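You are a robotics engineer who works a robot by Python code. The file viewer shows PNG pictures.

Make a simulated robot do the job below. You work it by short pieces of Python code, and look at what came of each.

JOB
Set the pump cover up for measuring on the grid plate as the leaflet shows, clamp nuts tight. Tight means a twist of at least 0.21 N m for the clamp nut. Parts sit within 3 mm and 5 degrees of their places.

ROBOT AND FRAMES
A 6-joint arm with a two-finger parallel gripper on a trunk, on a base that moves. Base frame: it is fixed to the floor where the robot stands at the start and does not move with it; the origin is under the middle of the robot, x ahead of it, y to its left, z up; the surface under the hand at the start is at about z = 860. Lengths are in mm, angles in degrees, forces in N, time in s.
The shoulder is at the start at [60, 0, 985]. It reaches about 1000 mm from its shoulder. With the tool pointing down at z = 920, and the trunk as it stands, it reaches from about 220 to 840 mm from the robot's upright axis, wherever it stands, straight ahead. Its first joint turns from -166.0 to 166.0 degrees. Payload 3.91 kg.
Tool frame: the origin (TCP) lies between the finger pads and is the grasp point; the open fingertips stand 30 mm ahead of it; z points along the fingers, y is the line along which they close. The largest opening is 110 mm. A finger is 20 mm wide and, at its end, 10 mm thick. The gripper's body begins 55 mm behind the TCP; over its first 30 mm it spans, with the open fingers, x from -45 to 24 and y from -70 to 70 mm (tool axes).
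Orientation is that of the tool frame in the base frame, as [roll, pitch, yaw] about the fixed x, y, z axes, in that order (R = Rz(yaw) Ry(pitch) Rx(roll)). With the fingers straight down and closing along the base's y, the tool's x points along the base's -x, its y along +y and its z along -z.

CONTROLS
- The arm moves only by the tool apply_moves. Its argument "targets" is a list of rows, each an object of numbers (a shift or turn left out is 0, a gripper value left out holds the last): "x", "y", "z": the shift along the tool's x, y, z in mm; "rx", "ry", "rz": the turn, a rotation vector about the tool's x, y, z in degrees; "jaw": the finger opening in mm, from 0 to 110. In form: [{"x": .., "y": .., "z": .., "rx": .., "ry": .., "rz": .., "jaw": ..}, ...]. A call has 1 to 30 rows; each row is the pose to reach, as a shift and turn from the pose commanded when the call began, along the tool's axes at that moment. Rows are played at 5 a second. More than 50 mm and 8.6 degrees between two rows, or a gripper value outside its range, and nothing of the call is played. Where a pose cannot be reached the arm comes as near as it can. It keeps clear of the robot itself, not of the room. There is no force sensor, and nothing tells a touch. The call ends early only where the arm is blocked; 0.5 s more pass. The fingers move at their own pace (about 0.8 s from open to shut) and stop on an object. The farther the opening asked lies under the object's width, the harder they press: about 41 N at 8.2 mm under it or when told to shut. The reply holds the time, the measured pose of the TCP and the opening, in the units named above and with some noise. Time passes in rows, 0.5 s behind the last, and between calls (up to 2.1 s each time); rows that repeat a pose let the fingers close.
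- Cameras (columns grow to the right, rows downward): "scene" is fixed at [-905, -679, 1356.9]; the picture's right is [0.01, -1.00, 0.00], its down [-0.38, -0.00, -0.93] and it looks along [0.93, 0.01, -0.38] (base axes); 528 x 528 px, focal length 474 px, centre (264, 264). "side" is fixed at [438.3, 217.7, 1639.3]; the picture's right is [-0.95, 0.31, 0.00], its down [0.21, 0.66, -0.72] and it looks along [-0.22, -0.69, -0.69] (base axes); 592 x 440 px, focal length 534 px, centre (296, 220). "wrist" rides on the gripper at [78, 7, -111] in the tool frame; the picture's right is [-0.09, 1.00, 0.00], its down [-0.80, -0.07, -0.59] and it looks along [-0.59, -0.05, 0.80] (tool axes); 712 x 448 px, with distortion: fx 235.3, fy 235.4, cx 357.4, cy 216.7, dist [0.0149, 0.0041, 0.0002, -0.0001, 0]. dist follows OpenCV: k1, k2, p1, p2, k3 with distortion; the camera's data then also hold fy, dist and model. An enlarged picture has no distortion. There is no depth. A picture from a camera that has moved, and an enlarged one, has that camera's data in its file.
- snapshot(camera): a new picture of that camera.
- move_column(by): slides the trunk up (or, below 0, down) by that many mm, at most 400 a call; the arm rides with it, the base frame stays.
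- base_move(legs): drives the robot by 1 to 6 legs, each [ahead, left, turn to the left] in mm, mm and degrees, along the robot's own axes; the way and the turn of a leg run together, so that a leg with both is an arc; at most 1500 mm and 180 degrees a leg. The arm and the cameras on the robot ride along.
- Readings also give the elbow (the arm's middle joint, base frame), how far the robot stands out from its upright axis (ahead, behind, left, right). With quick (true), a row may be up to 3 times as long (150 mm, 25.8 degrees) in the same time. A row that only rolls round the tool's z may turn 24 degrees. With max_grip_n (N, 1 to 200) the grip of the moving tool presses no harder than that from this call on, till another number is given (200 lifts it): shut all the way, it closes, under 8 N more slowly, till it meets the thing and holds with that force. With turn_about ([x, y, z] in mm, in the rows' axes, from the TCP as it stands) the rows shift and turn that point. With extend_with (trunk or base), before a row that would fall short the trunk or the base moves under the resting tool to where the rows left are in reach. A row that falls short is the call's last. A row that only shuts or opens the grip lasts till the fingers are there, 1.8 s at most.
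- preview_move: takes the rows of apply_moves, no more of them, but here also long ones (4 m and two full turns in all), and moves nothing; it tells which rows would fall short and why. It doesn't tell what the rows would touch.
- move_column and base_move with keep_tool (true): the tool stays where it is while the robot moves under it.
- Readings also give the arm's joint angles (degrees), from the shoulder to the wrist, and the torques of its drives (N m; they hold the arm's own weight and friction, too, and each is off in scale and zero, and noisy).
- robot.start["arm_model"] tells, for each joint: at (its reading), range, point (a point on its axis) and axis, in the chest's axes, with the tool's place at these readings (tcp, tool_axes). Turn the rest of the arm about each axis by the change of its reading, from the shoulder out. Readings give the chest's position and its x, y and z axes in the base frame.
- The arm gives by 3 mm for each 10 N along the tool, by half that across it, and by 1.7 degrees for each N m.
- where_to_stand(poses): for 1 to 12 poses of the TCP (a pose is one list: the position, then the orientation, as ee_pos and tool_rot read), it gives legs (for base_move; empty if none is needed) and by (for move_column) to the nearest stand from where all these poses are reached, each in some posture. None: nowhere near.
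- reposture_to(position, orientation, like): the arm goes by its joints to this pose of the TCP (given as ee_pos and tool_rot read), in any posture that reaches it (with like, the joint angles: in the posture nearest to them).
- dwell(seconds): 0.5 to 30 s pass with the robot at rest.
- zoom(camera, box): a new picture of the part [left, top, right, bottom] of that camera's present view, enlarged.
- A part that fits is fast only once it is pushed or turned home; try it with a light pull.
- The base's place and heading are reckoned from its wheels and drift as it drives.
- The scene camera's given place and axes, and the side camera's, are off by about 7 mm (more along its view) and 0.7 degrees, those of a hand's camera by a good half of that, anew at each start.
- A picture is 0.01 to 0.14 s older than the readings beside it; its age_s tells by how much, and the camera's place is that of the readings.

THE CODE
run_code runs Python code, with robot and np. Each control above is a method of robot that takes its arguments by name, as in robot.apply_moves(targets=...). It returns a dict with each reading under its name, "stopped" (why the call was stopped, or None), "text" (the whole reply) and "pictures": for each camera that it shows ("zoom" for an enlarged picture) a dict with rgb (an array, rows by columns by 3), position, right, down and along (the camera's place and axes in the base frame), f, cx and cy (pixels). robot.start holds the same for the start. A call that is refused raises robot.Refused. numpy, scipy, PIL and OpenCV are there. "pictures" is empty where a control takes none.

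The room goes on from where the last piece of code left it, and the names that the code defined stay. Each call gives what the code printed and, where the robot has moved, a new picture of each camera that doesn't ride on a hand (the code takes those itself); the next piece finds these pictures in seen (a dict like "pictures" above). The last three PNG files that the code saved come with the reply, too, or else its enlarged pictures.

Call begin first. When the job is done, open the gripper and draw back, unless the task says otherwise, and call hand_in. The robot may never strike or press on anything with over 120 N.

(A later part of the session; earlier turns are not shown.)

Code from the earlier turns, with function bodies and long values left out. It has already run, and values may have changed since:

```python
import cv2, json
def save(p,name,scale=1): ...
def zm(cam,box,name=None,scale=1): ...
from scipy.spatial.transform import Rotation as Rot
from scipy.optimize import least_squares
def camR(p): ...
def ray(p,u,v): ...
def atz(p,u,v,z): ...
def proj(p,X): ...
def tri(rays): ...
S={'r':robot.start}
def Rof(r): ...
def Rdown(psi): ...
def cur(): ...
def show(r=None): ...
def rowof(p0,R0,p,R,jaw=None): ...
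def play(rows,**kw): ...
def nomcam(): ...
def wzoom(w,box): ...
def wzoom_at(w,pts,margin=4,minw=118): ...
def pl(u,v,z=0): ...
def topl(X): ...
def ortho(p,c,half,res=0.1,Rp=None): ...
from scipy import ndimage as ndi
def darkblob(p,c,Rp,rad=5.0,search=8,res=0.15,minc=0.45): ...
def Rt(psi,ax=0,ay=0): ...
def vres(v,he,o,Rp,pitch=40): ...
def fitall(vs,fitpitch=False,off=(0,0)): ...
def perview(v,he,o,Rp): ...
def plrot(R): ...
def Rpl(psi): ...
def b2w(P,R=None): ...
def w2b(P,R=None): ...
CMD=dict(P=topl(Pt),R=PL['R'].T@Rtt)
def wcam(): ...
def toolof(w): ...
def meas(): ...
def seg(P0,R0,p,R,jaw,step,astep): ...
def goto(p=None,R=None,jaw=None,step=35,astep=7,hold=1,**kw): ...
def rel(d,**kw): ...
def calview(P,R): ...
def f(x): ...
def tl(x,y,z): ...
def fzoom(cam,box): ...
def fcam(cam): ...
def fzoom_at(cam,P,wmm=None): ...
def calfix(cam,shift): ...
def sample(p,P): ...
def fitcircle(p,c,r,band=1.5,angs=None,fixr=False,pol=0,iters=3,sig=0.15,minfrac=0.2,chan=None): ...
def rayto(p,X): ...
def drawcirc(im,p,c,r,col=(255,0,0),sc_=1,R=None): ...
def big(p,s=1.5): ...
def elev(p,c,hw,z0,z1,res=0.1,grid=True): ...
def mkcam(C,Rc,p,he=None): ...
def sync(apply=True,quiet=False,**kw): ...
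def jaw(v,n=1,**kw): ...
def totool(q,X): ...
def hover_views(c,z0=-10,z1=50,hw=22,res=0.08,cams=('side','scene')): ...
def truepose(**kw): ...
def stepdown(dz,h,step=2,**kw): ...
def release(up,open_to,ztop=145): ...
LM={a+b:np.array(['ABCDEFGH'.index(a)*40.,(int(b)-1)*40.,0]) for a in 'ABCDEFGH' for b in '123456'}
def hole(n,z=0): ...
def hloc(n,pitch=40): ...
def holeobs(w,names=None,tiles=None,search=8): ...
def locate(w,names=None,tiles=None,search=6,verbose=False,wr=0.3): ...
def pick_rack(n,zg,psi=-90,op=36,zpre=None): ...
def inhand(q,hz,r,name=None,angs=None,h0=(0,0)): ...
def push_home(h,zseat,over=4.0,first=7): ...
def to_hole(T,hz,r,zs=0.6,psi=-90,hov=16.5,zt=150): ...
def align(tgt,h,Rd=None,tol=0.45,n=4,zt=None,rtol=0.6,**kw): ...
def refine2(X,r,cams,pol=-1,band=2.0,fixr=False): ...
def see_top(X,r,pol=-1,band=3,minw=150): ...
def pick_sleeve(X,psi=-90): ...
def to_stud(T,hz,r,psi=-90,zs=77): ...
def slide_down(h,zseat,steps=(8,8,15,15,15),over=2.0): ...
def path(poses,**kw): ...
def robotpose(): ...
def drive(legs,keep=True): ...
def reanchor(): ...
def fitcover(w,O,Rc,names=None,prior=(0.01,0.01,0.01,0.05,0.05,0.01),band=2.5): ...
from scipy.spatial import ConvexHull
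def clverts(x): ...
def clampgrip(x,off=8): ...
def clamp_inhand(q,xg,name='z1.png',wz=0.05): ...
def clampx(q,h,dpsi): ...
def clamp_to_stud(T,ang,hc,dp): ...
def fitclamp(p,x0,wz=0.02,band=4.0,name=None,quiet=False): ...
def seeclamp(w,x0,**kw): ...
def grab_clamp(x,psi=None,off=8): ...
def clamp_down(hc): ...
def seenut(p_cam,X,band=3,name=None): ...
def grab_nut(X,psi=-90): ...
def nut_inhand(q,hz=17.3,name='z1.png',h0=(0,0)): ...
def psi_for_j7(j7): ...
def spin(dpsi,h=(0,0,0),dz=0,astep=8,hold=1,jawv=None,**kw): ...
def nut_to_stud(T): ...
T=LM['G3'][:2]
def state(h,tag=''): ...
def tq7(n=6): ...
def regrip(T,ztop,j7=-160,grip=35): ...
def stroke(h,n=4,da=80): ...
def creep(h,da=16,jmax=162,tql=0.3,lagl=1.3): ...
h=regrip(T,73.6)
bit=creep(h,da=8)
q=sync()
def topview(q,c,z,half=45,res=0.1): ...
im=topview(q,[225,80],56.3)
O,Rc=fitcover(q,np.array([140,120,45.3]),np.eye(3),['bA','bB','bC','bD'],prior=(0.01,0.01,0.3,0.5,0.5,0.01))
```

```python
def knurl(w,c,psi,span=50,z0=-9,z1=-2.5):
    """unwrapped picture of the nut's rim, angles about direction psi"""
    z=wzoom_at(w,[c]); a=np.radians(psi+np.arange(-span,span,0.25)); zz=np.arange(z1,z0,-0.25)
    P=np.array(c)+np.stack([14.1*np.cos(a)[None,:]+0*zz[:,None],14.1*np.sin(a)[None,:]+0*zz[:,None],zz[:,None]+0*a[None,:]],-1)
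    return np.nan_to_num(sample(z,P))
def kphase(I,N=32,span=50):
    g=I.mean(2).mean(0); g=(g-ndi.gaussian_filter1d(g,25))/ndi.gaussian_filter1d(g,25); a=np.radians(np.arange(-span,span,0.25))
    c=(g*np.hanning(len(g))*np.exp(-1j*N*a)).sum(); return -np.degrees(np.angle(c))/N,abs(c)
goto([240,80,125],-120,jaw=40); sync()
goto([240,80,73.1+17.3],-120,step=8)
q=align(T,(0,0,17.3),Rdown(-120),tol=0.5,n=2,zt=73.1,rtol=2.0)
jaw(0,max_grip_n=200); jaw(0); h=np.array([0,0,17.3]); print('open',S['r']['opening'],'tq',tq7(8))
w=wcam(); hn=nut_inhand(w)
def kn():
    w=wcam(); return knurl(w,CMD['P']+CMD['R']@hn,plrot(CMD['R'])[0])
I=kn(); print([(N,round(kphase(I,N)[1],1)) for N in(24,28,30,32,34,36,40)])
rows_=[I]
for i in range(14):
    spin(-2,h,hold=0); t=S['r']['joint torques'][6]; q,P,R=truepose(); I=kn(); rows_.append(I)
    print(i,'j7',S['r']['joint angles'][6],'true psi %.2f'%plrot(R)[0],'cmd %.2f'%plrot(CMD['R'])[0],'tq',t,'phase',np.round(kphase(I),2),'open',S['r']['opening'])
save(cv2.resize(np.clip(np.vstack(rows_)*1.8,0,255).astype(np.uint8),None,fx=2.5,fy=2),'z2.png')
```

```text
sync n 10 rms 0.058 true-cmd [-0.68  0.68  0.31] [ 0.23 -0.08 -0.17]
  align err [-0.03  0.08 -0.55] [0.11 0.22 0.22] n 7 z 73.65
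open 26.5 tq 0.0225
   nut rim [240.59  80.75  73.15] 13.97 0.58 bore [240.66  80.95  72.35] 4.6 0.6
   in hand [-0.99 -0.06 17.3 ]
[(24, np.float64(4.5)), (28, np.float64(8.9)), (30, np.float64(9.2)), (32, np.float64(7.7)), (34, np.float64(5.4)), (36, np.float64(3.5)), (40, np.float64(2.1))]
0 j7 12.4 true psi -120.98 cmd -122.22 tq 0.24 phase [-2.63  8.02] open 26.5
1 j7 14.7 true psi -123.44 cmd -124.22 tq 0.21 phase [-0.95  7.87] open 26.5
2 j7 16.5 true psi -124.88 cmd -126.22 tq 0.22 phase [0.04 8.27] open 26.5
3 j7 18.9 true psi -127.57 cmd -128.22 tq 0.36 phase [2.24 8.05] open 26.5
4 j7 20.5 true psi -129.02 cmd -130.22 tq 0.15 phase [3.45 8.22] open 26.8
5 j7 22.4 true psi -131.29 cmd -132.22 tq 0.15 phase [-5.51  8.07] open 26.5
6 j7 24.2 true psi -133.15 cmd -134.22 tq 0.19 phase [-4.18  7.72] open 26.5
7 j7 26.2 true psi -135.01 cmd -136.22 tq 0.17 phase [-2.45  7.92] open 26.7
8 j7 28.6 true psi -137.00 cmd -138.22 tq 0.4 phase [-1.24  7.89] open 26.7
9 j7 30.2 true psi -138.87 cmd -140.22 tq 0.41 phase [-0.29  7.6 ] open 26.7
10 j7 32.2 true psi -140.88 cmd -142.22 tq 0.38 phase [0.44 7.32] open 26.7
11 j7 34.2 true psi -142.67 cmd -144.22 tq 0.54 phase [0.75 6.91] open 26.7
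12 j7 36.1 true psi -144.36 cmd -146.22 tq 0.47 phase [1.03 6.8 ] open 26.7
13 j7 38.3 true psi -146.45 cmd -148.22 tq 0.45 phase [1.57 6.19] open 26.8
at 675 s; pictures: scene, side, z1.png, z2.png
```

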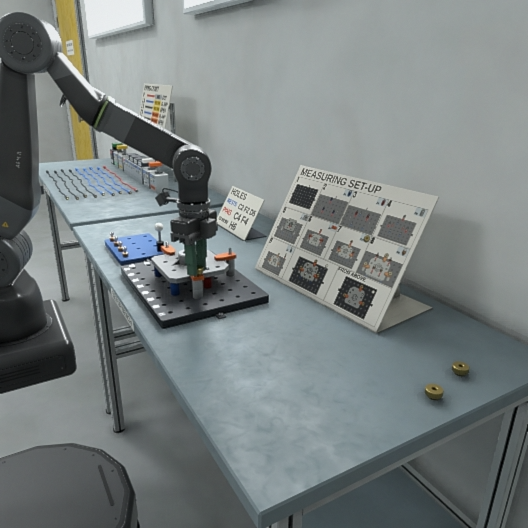

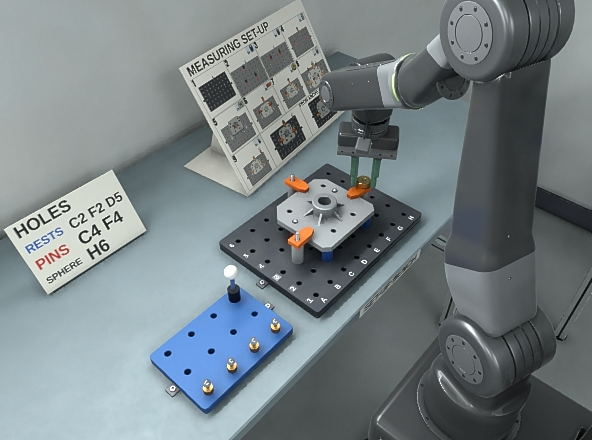

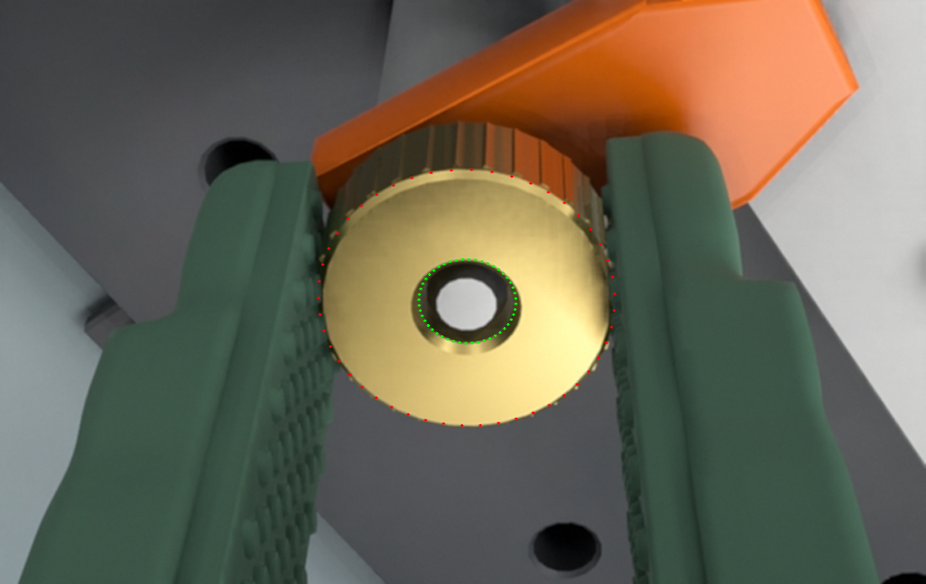

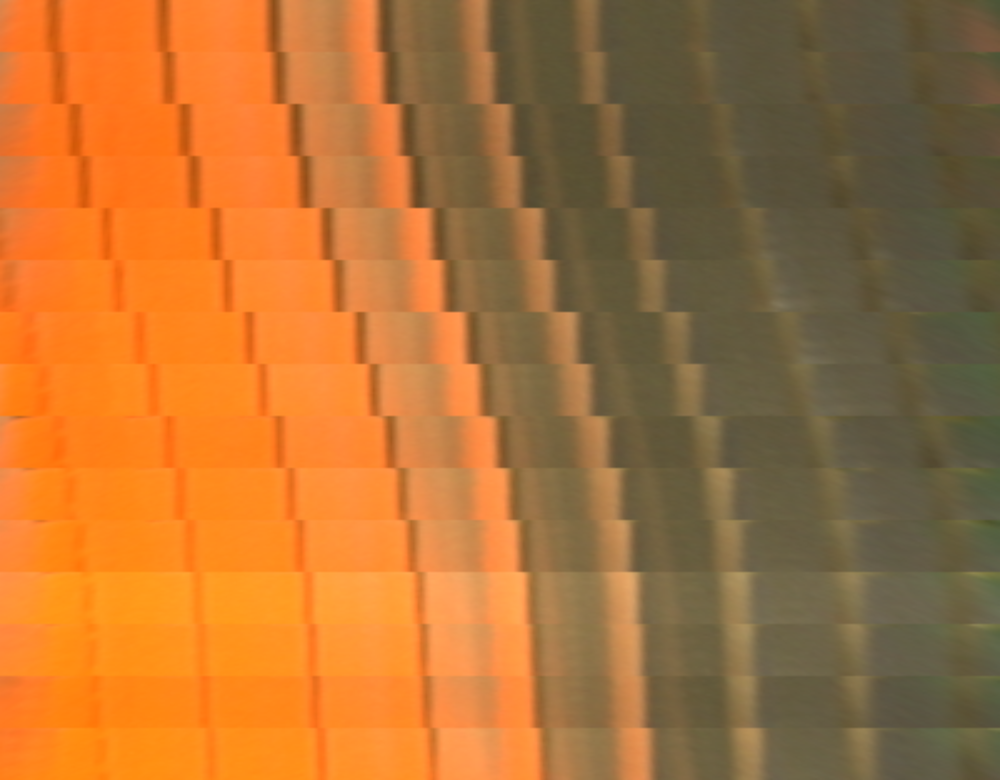

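```python
def clampangle(p,T,th0,name=None,z=55.4):
    """direction and hole place of a clamp under its nut, from its free edges only"""
    x=np.array([T[0],T[1],z,th0],float); img=p['rgb'].astype(np.float32); oc=(img[...,0]-img[...,2])/(img.sum(2)+30)
    mmpx=np.linalg.norm(x[:3]-p['position'])/p['f']
    a=np.radians(np.arange(0,360,15)); nutpts=np.array([[T[0]+15*np.cos(t),T[1]+15*np.sin(t),zz] for t in a for zz in(57,74)])
    nh=cv2.convexHull(proj(p,nutpts).astype(np.float32))
    for it in range(8):
        uv=proj(p,clverts(x)); hv=ConvexHull(uv).vertices; obs=[]; bm=max(0.8,5/1.4**it); b=bm/mmpx
        for i,j in zip(hv,np.roll(hv,-1)):
            L=np.linalg.norm(uv[j]-uv[i])
            if L*mmpx<4: continue
            t=(uv[j]-uv[i])/L; n=np.array([t[1],-t[0]])
            for s_ in np.linspace(0.1,0.9,int(L*mmpx/0.8)):
                c=uv[i]+s_*(uv[j]-uv[i])
                if cv2.pointPolygonTest(nh,(float(c[0]),float(c[1])),True)>-1/mmpx: continue
                ss=np.arange(-b-3,b+3,0.25); pts=c+ss[:,None]*n
                pr=ndi.gaussian_filter1d(ndi.map_coordinates(oc,[pts[:,1],pts[:,0]],order=1,mode='nearest'),2)
                if pr.max()<0.2 or pr[-1]>0.1: continue
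                k=np.nonzero(pr>0.17)[0].max(); obs.append((i,j,pts[k]))
        def res(y):
            uv=proj(p,clverts(y)); out=[]
            for i,j,pt in obs:
                t=uv[j]-uv[i]; t/=np.linalg.norm(t); out.append(((pt-uv[i])@np.array([t[1],-t[0]]))*mmpx)
            return np.array(out)
        for k in range(2):
            wt=1/np.sqrt(1+(res(x)/(bm/2))**2)
            x=least_squares(lambda y:np.r_[res(y)*wt,(y[2]-z)*20,(y[:2]-T)*0.6],x).x
    print('   clamp at',x[:2],'angle %.2f'%x[3],'n',len(obs),'inl %.2f'%np.mean(np.abs(res(x))<0.3))
    if name:
        im=big(p,1.3); uv=(proj(p,clverts(x))+.5)*1.3-.5
        for k in range(6):
            for o_ in(0,6): cv2.line(im,tuple(np.int32(uv[k+o_]*16)),tuple(np.int32(uv[(k+1)%6+o_]*16)),(0,255,255) if o_==0 else (0,120,255),1,cv2.LINE_AA,4)
        save(im,name)
    return x
def inspect_clamp(T,ang,th0=None,name='z1.png'):
    a=np.radians(ang); c=np.array(T)+25*np.array([np.cos(a),np.sin(a)])
    goto([*c,140],ang,jaw=70); q=sync(); x0=np.array([*T,55.4,ang if th0 is None else th0])
    return clampangle(wzoom_at(q,clverts(x0),margin=12),np.array(T),x0[3],name=name)
spin(1,h,hold=0); jaw(40); jaw(40); rel([0,0,30],step=10,hold=0)
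x=inspect_clamp(T,-180,-186)
clampangle(fzoom_at('side',[*T,55]),T,x[3],name='z2.png')
```

```text
sync n 8 rms 0.075 true-cmd [ 0.55 -1.05 -0.73] [-0.16 -0.05  0.  ]
   clamp at [241.07  79.47] angle -187.82 n 94 inl 0.83
   clamp at [241.71  80.74] angle -187.68 n 116 inl 1.00
at 678 s; pictures: scene, side, z1.png, z2.png
```

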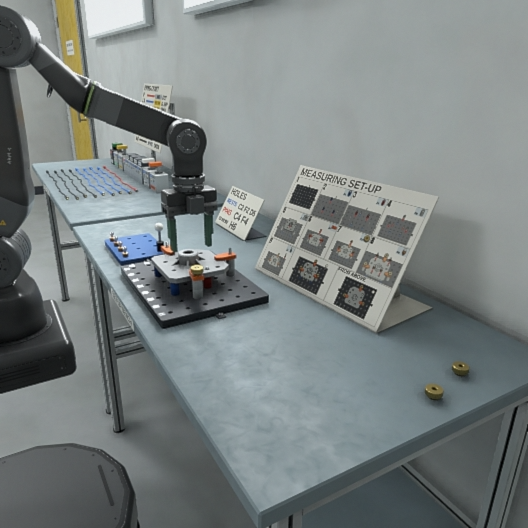

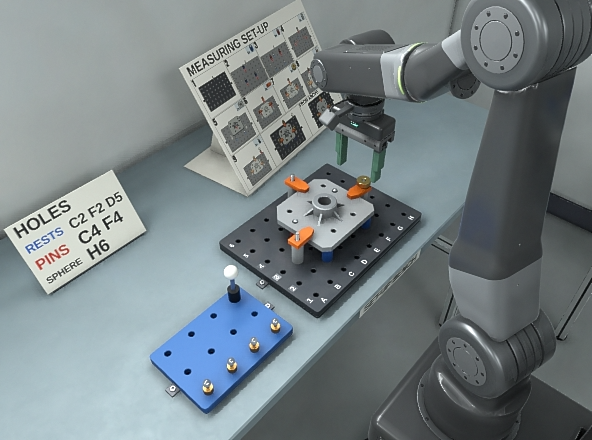

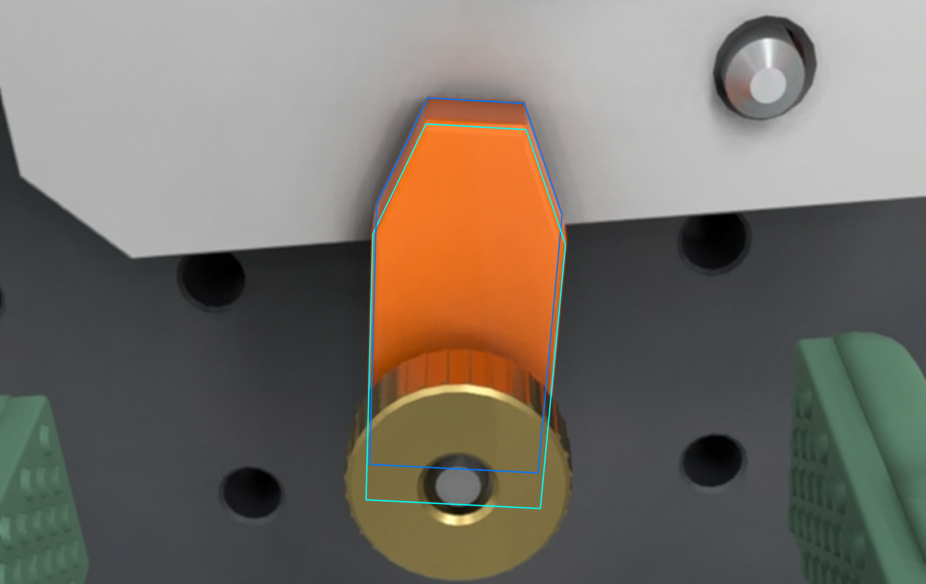

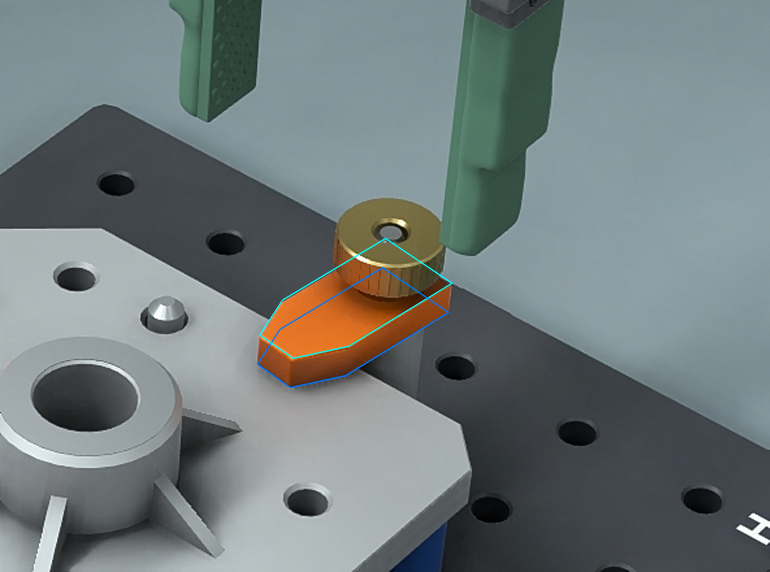

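```python
import io, contextlib
def quiet(f,*a,**k):
    with contextlib.redirect_stdout(io.StringIO()): return f(*a,**k)
TR={}
def grip_nut(T,psi,ztop=73.1):
    goto([*T,125],psi,jaw=40); quiet(sync)
    goto([*T,ztop+17.3],psi,step=8)
    quiet(align,T,(0,0,17.3),Rdown(psi),tol=0.5,n=2,zt=ztop,rtol=2.0)
    jaw(0,max_grip_n=200); jaw(0)
def track0(T,th):
    q,P,R=truepose(); TR.update(T=np.array(T),th=th,psi=plrot(R)[0],turn=0.,hn=quiet(nut_inhand,q,name=None))
    TR['ph']=kphase(knurl(q,P+R@TR['hn'],TR['psi']))[0]
def track(show_clamp=True):
    t=S['r']['joint torques'][6]; q,P,R=truepose(); psi=plrot(R)[0]; dpsi=(psi-TR['psi']+180)%360-180
    ph,amp=kphase(knurl(q,P+R@TR['hn'],psi)); dph=(ph-TR['ph']+5.625)%11.25-5.625
    TR['turn']+=dpsi+dph; TR['psi']=psi; TR['ph']=ph
    if show_clamp:
        try:
            x=quiet(clampangle,wzoom_at(q,clverts(np.array([*TR['T'],55.4,TR['th']])),margin=12),TR['T'],TR['th']); TR['th']=x[3]
        except Exception as e: pass
    print('psi %.1f nut %.1f slip %.1f tq %.2f clamp %.1f open %.1f z %.2f'%(psi,TR['turn'],dph,t,TR['th'],S['r']['opening'],(P+R@h)[2]))
    return t,dpsi+dph,dph
grip_nut(T,-215); track0(T,-187.7)
for i in range(24):
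    spin(3,h,hold=0); track()
```

```text
psi 147.2 nut 0.4 slip -1.8 tq -0.25 clamp -187.4 open 26.6 z 73.39
psi 150.3 nut 2.1 slip -1.4 tq -0.35 clamp -187.0 open 26.5 z 73.30
psi 152.5 nut 4.4 slip 0.0 tq -0.43 clamp -186.8 open 26.6 z 73.33
psi 156.0 nut 8.1 slip 0.3 tq -0.37 clamp -186.5 open 26.6 z 73.33
psi 159.3 nut 11.4 slip 0.0 tq -0.33 clamp -186.0 open 26.6 z 73.30
psi 161.6 nut 13.8 slip 0.1 tq -0.34 clamp -185.7 open 26.6 z 73.28
psi 165.1 nut 17.3 slip 0.1 tq -0.29 clamp -185.3 open 26.6 z 73.28
psi 167.3 nut 19.5 slip 0.0 tq -0.35 clamp -185.0 open 26.6 z 73.11
psi 171.1 nut 23.6 slip 0.2 tq -0.24 clamp -184.3 open 26.6 z 73.25
psi 173.3 nut 25.9 slip 0.1 tq -0.35 clamp -183.9 open 26.6 z 73.34
psi 177.2 nut 30.1 slip 0.3 tq -0.32 clamp -184.0 open 26.6 z 73.31
psi 179.5 nut 32.6 slip 0.1 tq -0.16 clamp -184.1 open 26.6 z 73.30
psi -176.8 nut 36.3 slip 0.1 tq -0.24 clamp -184.4 open 26.6 z 73.28
psi -174.5 nut 38.8 slip 0.1 tq -0.30 clamp -184.4 open 26.6 z 73.54
psi -170.7 nut 42.7 slip 0.2 tq -0.27 clamp -184.4 open 26.6 z 73.48
psi -167.7 nut 46.1 slip 0.4 tq -0.24 clamp -184.7 open 26.6 z 73.49
psi -164.4 nut 49.5 slip 0.1 tq -0.27 clamp -184.0 open 26.7 z 73.46
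psi -162.5 nut 51.6 slip 0.2 tq -0.02 clamp -183.6 open 26.3 z 73.38
psi -159.4 nut 55.2 slip 0.4 tq -0.19 clamp -183.3 open 26.3 z 73.37
psi -155.6 nut 59.4 slip 0.5 tq -0.13 clamp -183.0 open 26.3 z 73.37
psi -152.7 nut 62.7 slip 0.4 tq -0.17 clamp -182.7 open 26.3 z 73.43
psi -149.5 nut 66.0 slip 0.1 tq -0.20 clamp -182.2 open 26.3 z 73.26
psi -146.6 nut 68.8 slip -0.1 tq -0.29 clamp -181.9 open 26.7 z 73.29
psi -144.2 nut 71.4 slip 0.1 tq -0.01 clamp -181.9 open 26.7 z 73.47
at 694 s; pictures: scene, side, 2401_zoom.png, 2402_zoom.png, 2403_zoom.png
```

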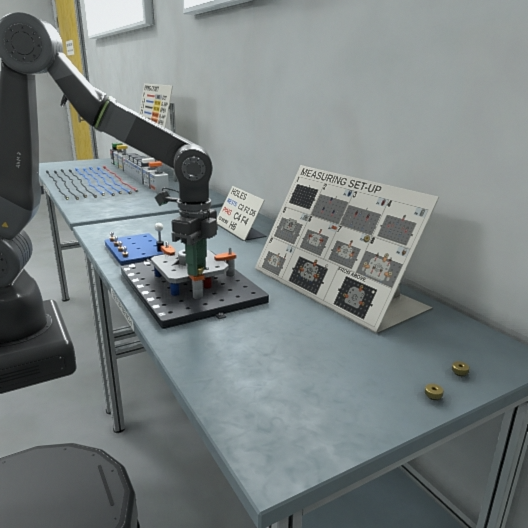

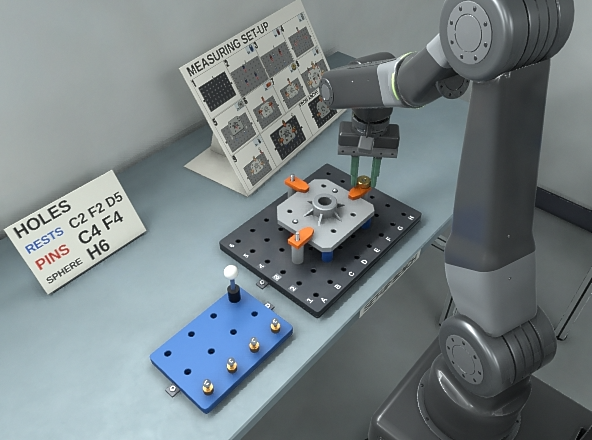

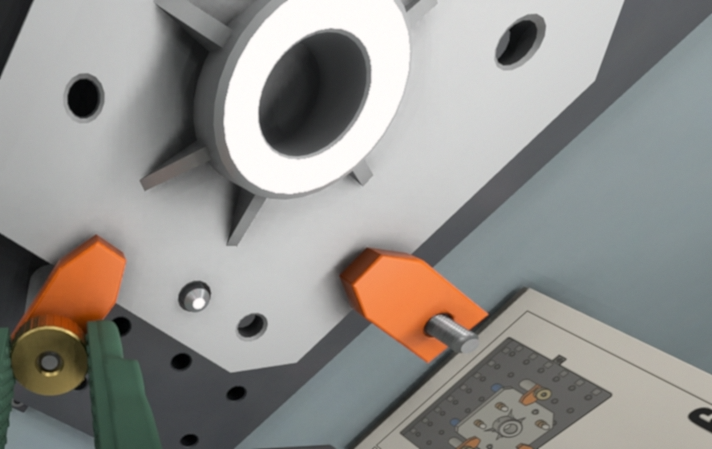

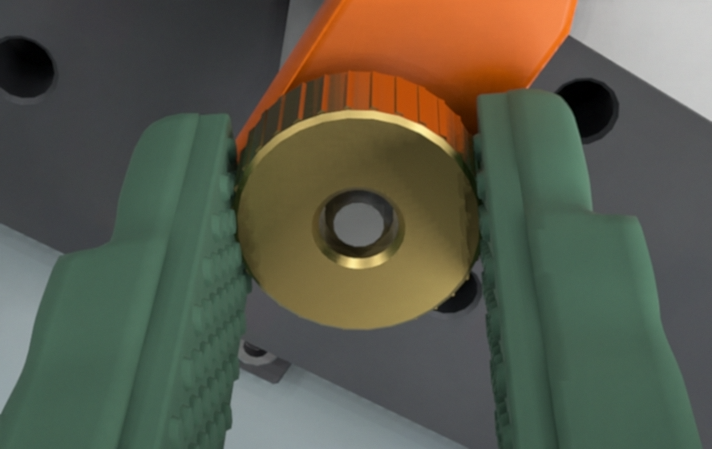

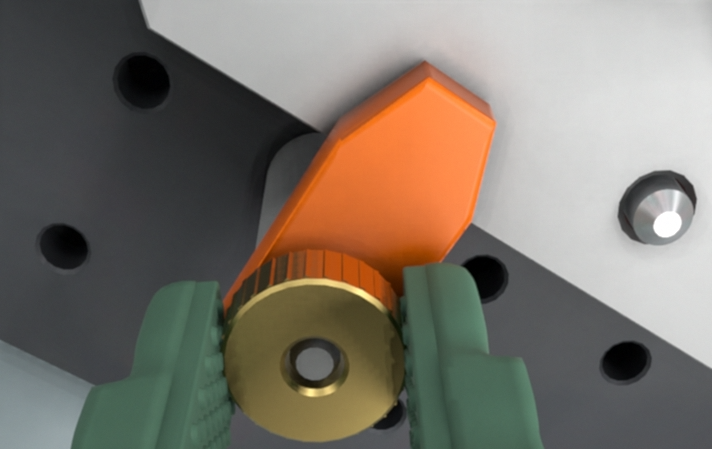

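```python
for i in range(16):
    spin(4,h,dz=1.25*4/360,hold=0); track(show_clamp=i<4 or i%4==3)
print(tq7(10))
jaw(40); jaw(40); rel([0,0,30],step=10,hold=0)
x=inspect_clamp(T,-180,-181)
```

```text
psi -139.6 nut 75.9 slip -0.1 tq -0.13 clamp -181.6 open 26.7 z 73.53
psi -135.7 nut 80.0 slip 0.3 tq -0.05 clamp -181.2 open 26.7 z 73.56
psi -132.0 nut 83.9 slip 0.2 tq -0.30 clamp -180.9 open 26.7 z 73.57
psi -127.6 nut 88.4 slip 0.1 tq -0.26 clamp -180.6 open 26.7 z 73.56
psi -123.3 nut 92.8 slip 0.1 tq -0.19 clamp -180.6 open 26.7 z 73.40
psi -119.5 nut 96.6 slip 0.0 tq -0.14 clamp -180.6 open 26.7 z 73.44
psi -115.6 nut 100.6 slip 0.0 tq -0.14 clamp -180.6 open 26.7 z 73.45
psi -111.6 nut 104.6 slip 0.1 tq -0.32 clamp -179.5 open 26.7 z 73.45
psi -107.9 nut 108.6 slip 0.2 tq -0.10 clamp -179.5 open 26.7 z 73.50
psi -103.8 nut 113.1 slip 0.5 tq -0.17 clamp -179.5 open 26.7 z 73.44
psi -99.7 nut 117.6 slip 0.4 tq -0.02 clamp -179.5 open 26.7 z 73.46
psi -95.6 nut 122.4 slip 0.8 tq -0.19 clamp -178.6 open 26.7 z 73.49
psi -91.6 nut 127.5 slip 1.0 tq -0.15 clamp -178.6 open 26.7 z 73.50
psi -87.5 nut 132.1 slip 0.5 tq -0.22 clamp -178.6 open 26.7 z 73.44
psi -83.7 nut 136.2 slip 0.3 tq -0.11 clamp -178.6 open 26.7 z 73.45
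psi -79.6 nut 140.4 slip 0.1 tq -0.08 clamp -177.8 open 26.7 z 73.43
-0.086
sync n 9 rms 0.074 true-cmd [ 1.13 -0.22  1.09] [0.16 0.55 0.14]
   clamp at [241.04  79.59] angle -176.80 n 98 inl 0.65
at 713 s; pictures: scene, side, z1.png
```

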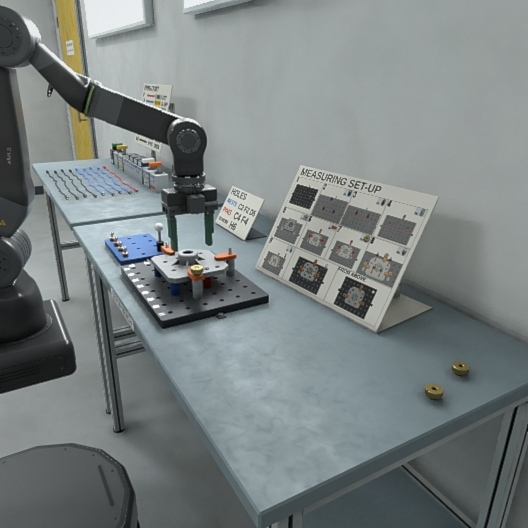

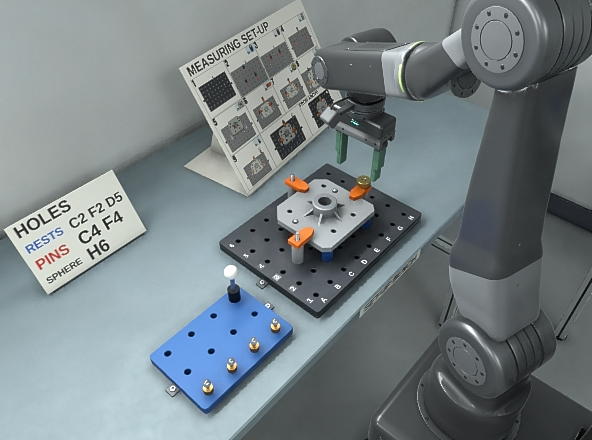

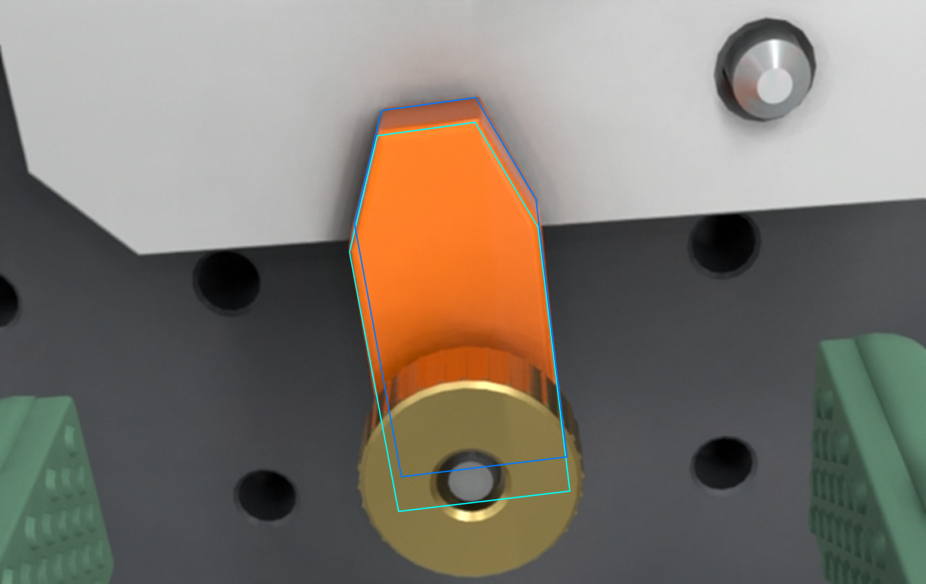

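```python
grip_nut(T,-70,73.5); track0(T,-176.8); print('tq0',tq7(6))
spin(-120,(0,0,17.3),astep=15,hold=0); print('tq',S['r']['joint torques'][6]); track0(T,-181); track()
for i in range(6):
    spin(-3,h,hold=0); track()
```

```text
tq0 -0.051666666666666666
tq 0.29
psi 170.5 nut 0.0 slip 0.0 tq 0.29 clamp -178.3 open 26.6 z 72.77
psi 168.8 nut -1.5 slip 0.2 tq 0.29 clamp -178.6 open 26.6 z 72.77
psi 165.1 nut -4.6 slip 0.6 tq 0.32 clamp -179.0 open 26.6 z 72.80
psi 161.6 nut -7.6 slip 0.5 tq 0.36 clamp -179.3 open 26.6 z 72.86
psi 158.7 nut -10.6 slip -0.1 tq 0.32 clamp -179.6 open 26.6 z 72.87
psi 156.5 nut -12.7 slip 0.0 tq 0.57 clamp -179.9 open 26.6 z 72.93
psi 153.5 nut -15.7 slip 0.1 tq 0.34 clamp -180.3 open 26.6 z 72.89
at 728 s; pictures: scene, side, 2614_zoom.png, 2615_zoom.png, 2616_zoom.png
```

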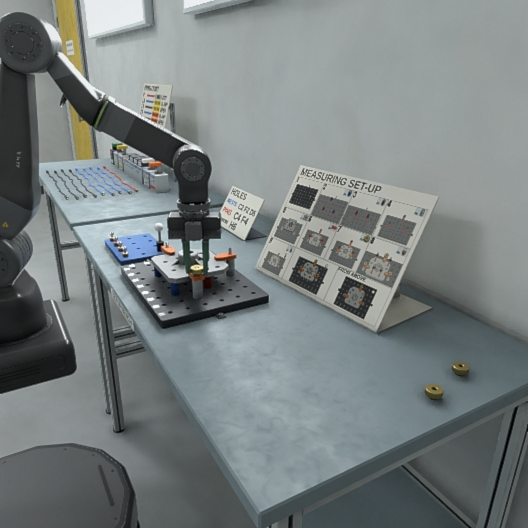

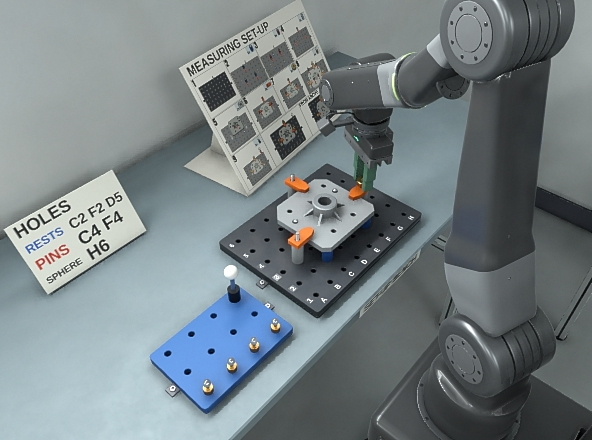

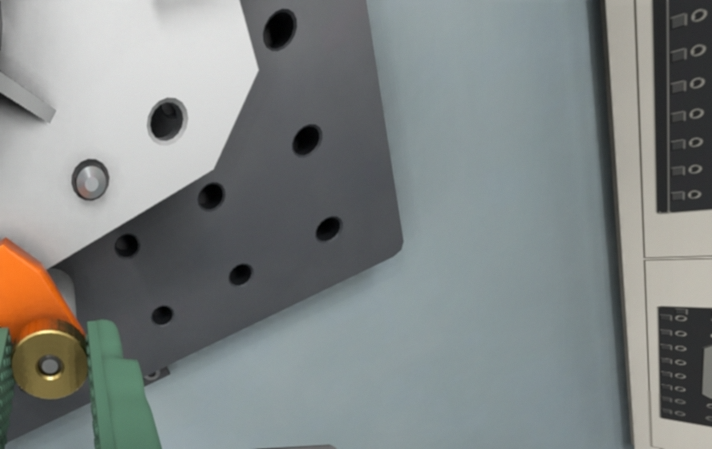

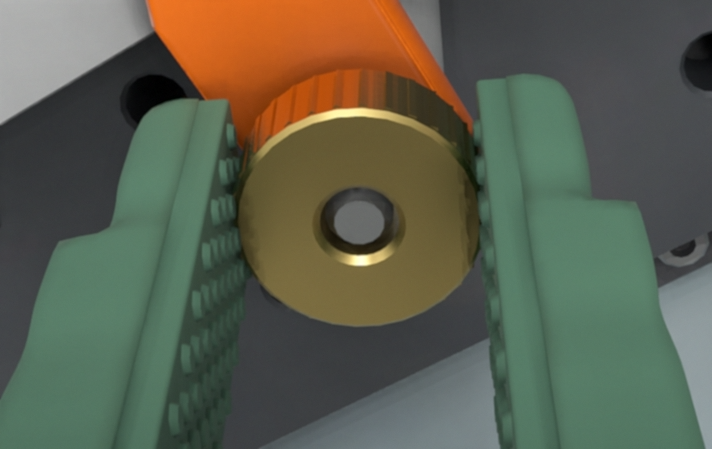

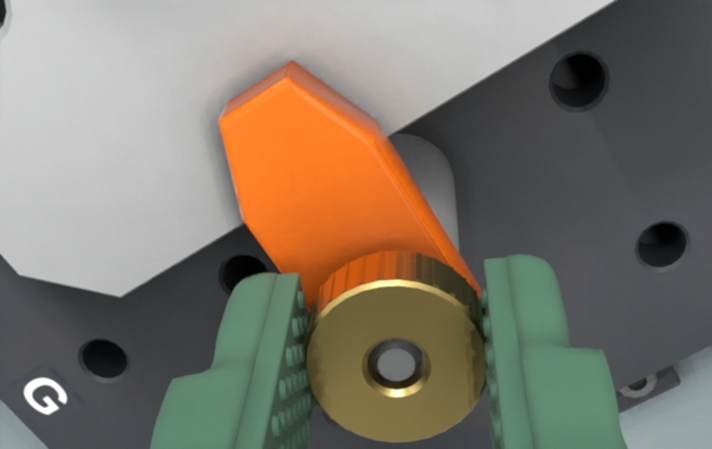

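```python
jaw(40); jaw(40); rel([0,0,30],step=10,hold=0)
x=inspect_clamp(T,-180,-180.5)
goto([260,90,230],-90,jaw=50); sync()
drive([[0,-400,0]])
q=reanchor()
```

```text
sync n 9 rms 0.105 true-cmd [-0.74 -1.07  0.01] [ 0.   -0.14 -0.18]
   clamp at [241.09  79.4 ] angle -180.38 n 95 inl 0.69
sync n 22 rms 0.111 true-cmd [0.65 0.7  0.  ] [ 0.05  0.08 -0.17]
clock: 742.5
ee_pos: [50.9, -543.3, 1111.5]
tool_rot: [-180.0, 0.0, 119.8]
opening: 50.3
joint angles: [-33.6, 15.8, 0.0, 81.7, 0.0, 82.4, 34.0]
joint torques: [1.14, -11.05, -0.08, -14.18, -0.96, 0.13, -0.11]
elbow: [-234.1, -329.3, 1412.4]
trunk travel left (down, up): [-400.0, 140.0]
robot x, y, heading: [-327.0, -242.8, -59.9]
stands out: [495.0, 280.0, 282.0, 280.0]
chest position: [-327.4, -246.8, 984.5]
chest axes: [[0.5014, -0.8652, -0.0005], [0.8652, 0.5014, -0.0004], [0.0006, -0.0002, 1.0]]
robot (array([ 434.93, -358.4 ]), np.float64(90.21824721035452)) tool [256.98  90.43 231.31] [-90.08   0.    -0.  ]
sync n 18 rms 0.097 true-cmd [ 1.6   0.18 -1.46] [ 0.06 -0.03  0.04]
sync n 22 rms 0.099 true-cmd [ 0.24  0.05 -0.09] [-0.01  0.05  0.02]
drift [ 1.84  0.23 -1.55] 0.05781322324440907 robot (array([ 437.22, -357.99]), np.float64(90.27606043359893))
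at 743 s; pictures: scene, side, z1.png
```

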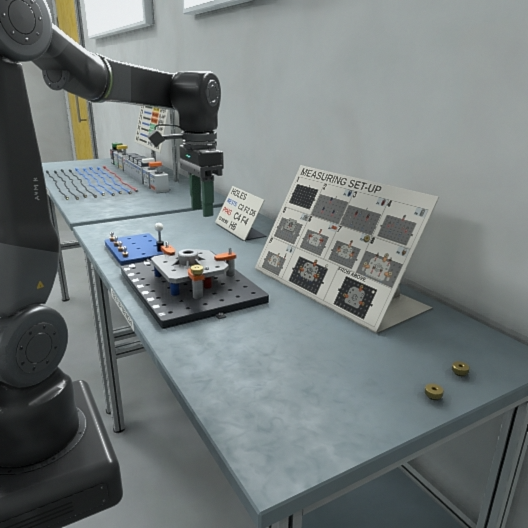

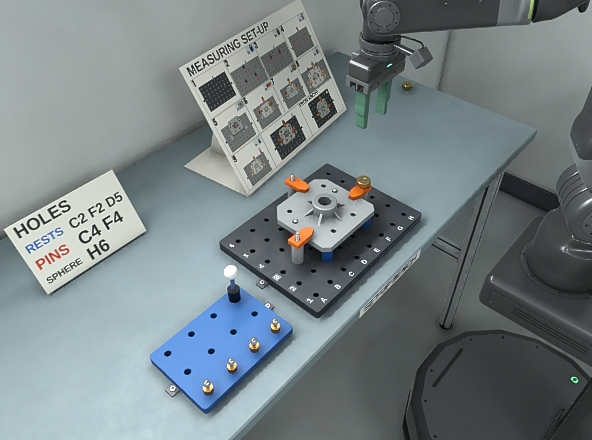

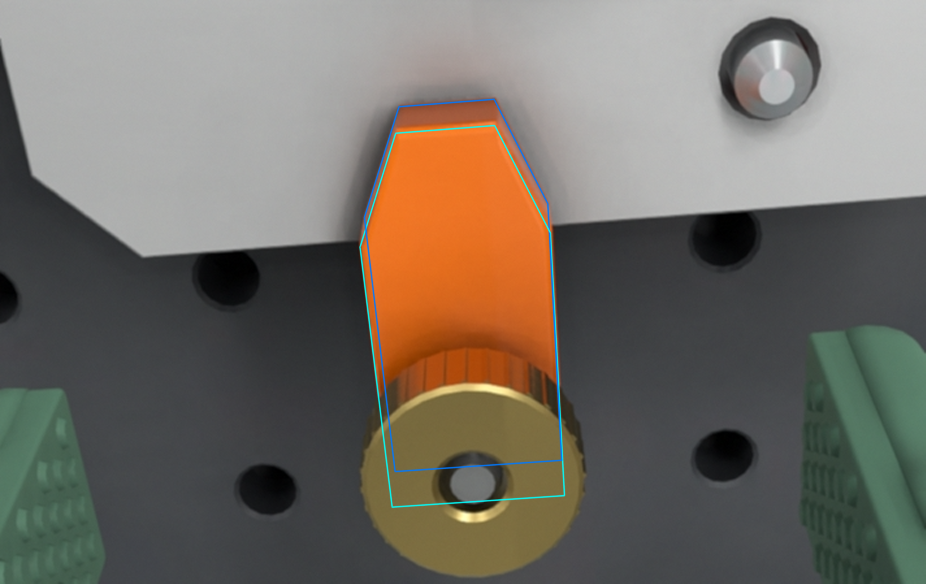

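```python
def preturn(T,ang,da):
    a=np.radians(ang); g=np.array(T)+8*np.array([np.cos(a),np.sin(a)])
    goto([*g,140],ang,jaw=38); q=sync()
    x=seeclamp(q,[*T,55.1,ang],wz=5,band=2)
    goto([*g,100],ang,step=14); align(g,(0,0,0),Rdown(ang),tol=0.6,n=2)
    goto([*g,79],step=7)
    jaw(0,max_grip_n=15); jaw(0); print('open',S['r']['opening'])
    spin(da,(-8,0,0),astep=2,hold=1)
    jaw(38); jaw(38); rel([0,0,30],step=10,hold=0); goto([*g,140],jaw=60); q=sync()
    return seeclamp(q,[*T,55.1,ang+da],wz=5,band=2,name='z1.png')
goto([160,150,170],-90,jaw=38); sync()
preturn(LM['E6'][:2],-90,3.5)
preturn(LM['B3'][:2],0,3.5)
```

```text
sync n 13 rms 0.108 true-cmd [ 1.15 -0.85  0.33] [ 0.09 -0.07 -0.02]
sync n 13 rms 0.084 true-cmd [-1.03  1.2  -0.19] [-0.09 -0.16 -0.07]
   clamp [159.97 200.07  55.11 -89.59] n 123 inl 0.92
  align err [-0.57 -1.07  0.  ] [0.14 0.14 0.05] n 11 z 100.24
  align err [-0.04  0.07  0.  ] [0.1  0.1  0.03] n 11 z 100.49
open 23.5
sync n 13 rms 0.090 true-cmd [-0.79 -0.49 -0.47] [-0.08  0.13  0.11]
   clamp [159.67 200.11  55.11 -86.48] n 118 inl 0.90
sync n 10 rms 0.044 true-cmd [ 0.73 -0.96  0.45] [ 0.1  -0.08 -0.4 ]
   clamp [39.44 80.25 55.12  0.38] n 117 inl 0.75
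  align err [-0.07  0.06  0.  ] [-0.14  0.05 -0.29] n 7 z 99.9
open 23.5
sync n 11 rms 0.051 true-cmd [-0.39 -0.12  0.51] [0.02 0.22 0.02]
   clamp [39.14 80.55 55.12  4.02] n 121 inl 0.74
at 766 s; pictures: scene, side, z1.png
```

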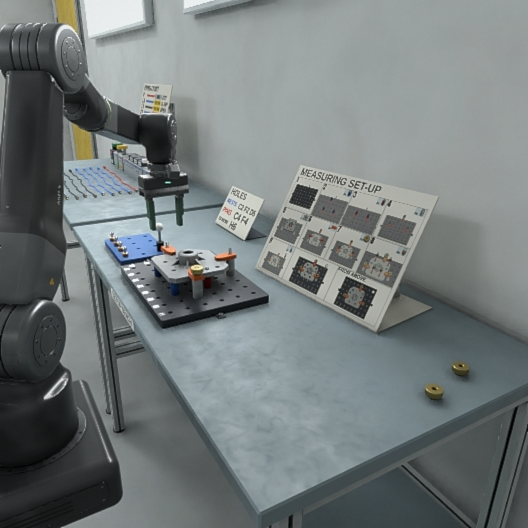

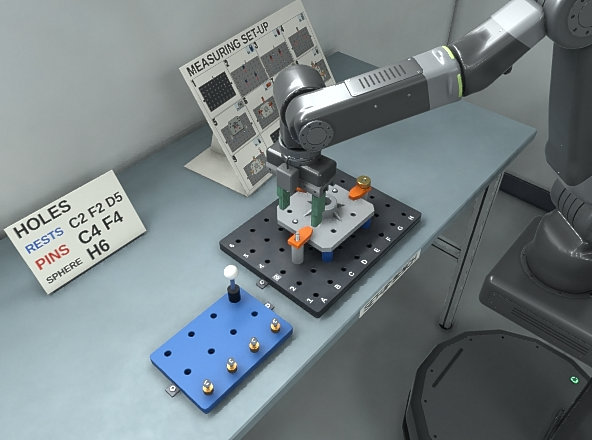

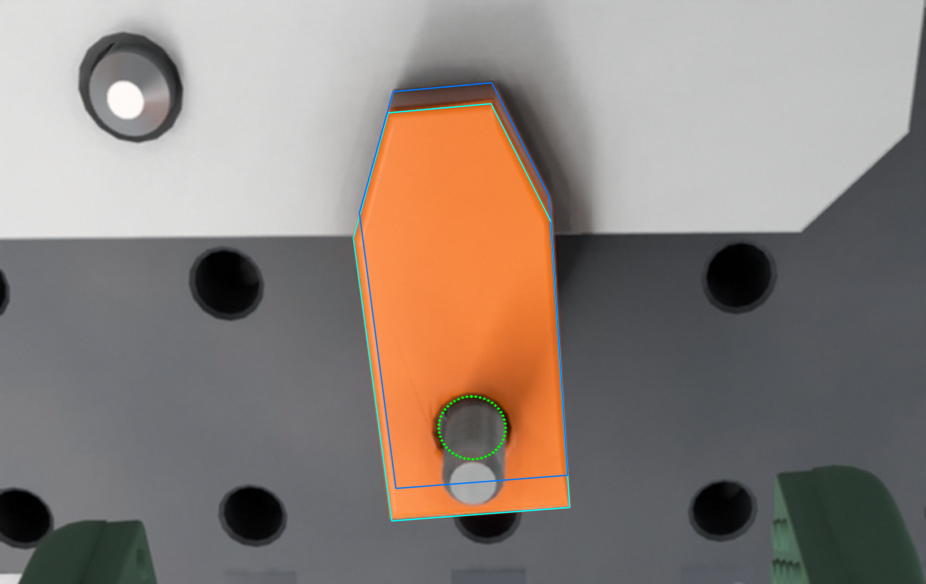

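```python
def fetch_nut(X):
    X=np.array(X,float)
    goto([250,100,175],-70,jaw=46,hold=0); goto([420,120,170],-90); sync()
    goto([X[0]-20,X[1]-80,130],-90,hold=0); goto([X[0],X[1]-10,80],-90,step=25)
    c,b=seenut(wcam(),X-[0,0,0.5],band=5); c,b=seenut(wcam(),c[0],name='z3.png'); assert c[2]>0.4 and abs(c[1]-13.9)<0.5
    X[:2]=c[0][:2]; goto([*X[:2],55],-90,step=15)
    c,b=seenut(wcam(),X-[0,0,0.5]); X[:2]=c[0][:2]
    goto([*X[:2],32],-90,step=10); c,b=seenut(wcam(),X-[0,0,0.5]); assert c[2]>0.4 and abs(c[1]-13.9)<0.5
    goto([*c[0][:2],X[2]+17.3],-90,step=6)
    jaw(0,max_grip_n=35); jaw(0); print('open',S['r']['opening'])
    rel([0,0,10],step=4,hold=0); rel([0,-10,50],step=20,hold=0); goto([X[0]-40,X[1]-120,150],hold=0); goto([420,150,160],hold=0)
fetch_nut([711,382,-3.05])
T=LM['E6'][:2]; h=nut_to_stud(T)
```

```text
sync n 11 rms 0.085 true-cmd [-0.01  0.36 -1.49] [-0.31  0.18  0.11]
   nut rim [710.21 379.72  -3.55] 13.79 0.9 bore [710.12 379.84  -4.35] 4.56 0.73
   nut rim [710.22 379.71  -3.55] 13.79 0.91 bore [710.14 379.83  -4.35] 4.56 0.72
   nut rim [709.52 380.16  -3.55] 13.83 0.92 bore [709.48 380.21  -4.35] 4.63 0.57
   nut rim [710.16 379.25  -3.55] 13.76 0.93 bore [710.16 379.36  -4.35] 4.6 0.6
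open 26.5
sync n 14 rms 0.095 true-cmd [-0.35  2.43  0.44] [ 0.2  -0.19  0.14]
sync n 20 rms 0.071 true-cmd [ 0.58 -1.29 -0.05] [ 0.05 -0.04 -0.25]
   nut rim [160.88 198.61  92.9 ] 13.69 0.69 bore [160.71 198.28  92.1 ] 4.47 0.72
   in hand [-0.5  0.2 17.3]
  align err [-0.88  1.38  0.  ] [ 0.23  0.01 -0.14] n 16 z 93.4
  align err [ 0.26 -0.49  0.  ] [ 0.23  0.03 -0.16] n 17 z 92.7
  align err [-0.07 -0.55  0.  ] [ 0.22  0.01 -0.15] n 16 z 92.85
  align err [-0.06 -0.53  0.  ] [ 0.21  0.   -0.15] n 16 z 92.88
  align err [-0.05 -0.53  0.  ] [ 0.21  0.01 -0.15] n 16 z 92.87
t 799.9 pos [191.6, -589.4, 990.4] rot [-179.9, 0.2, -44.1] open 26.5 q [-35.6, 39.4, 0.0, 67.4, 0.1, 73.2, -160.3] tq [1.01, -19.48, -0.12, -12.27, -0.99, -0.08, 0.0] stop None
at 800 s; pictures: scene, side, z3.png, z1.png, z2.png
```

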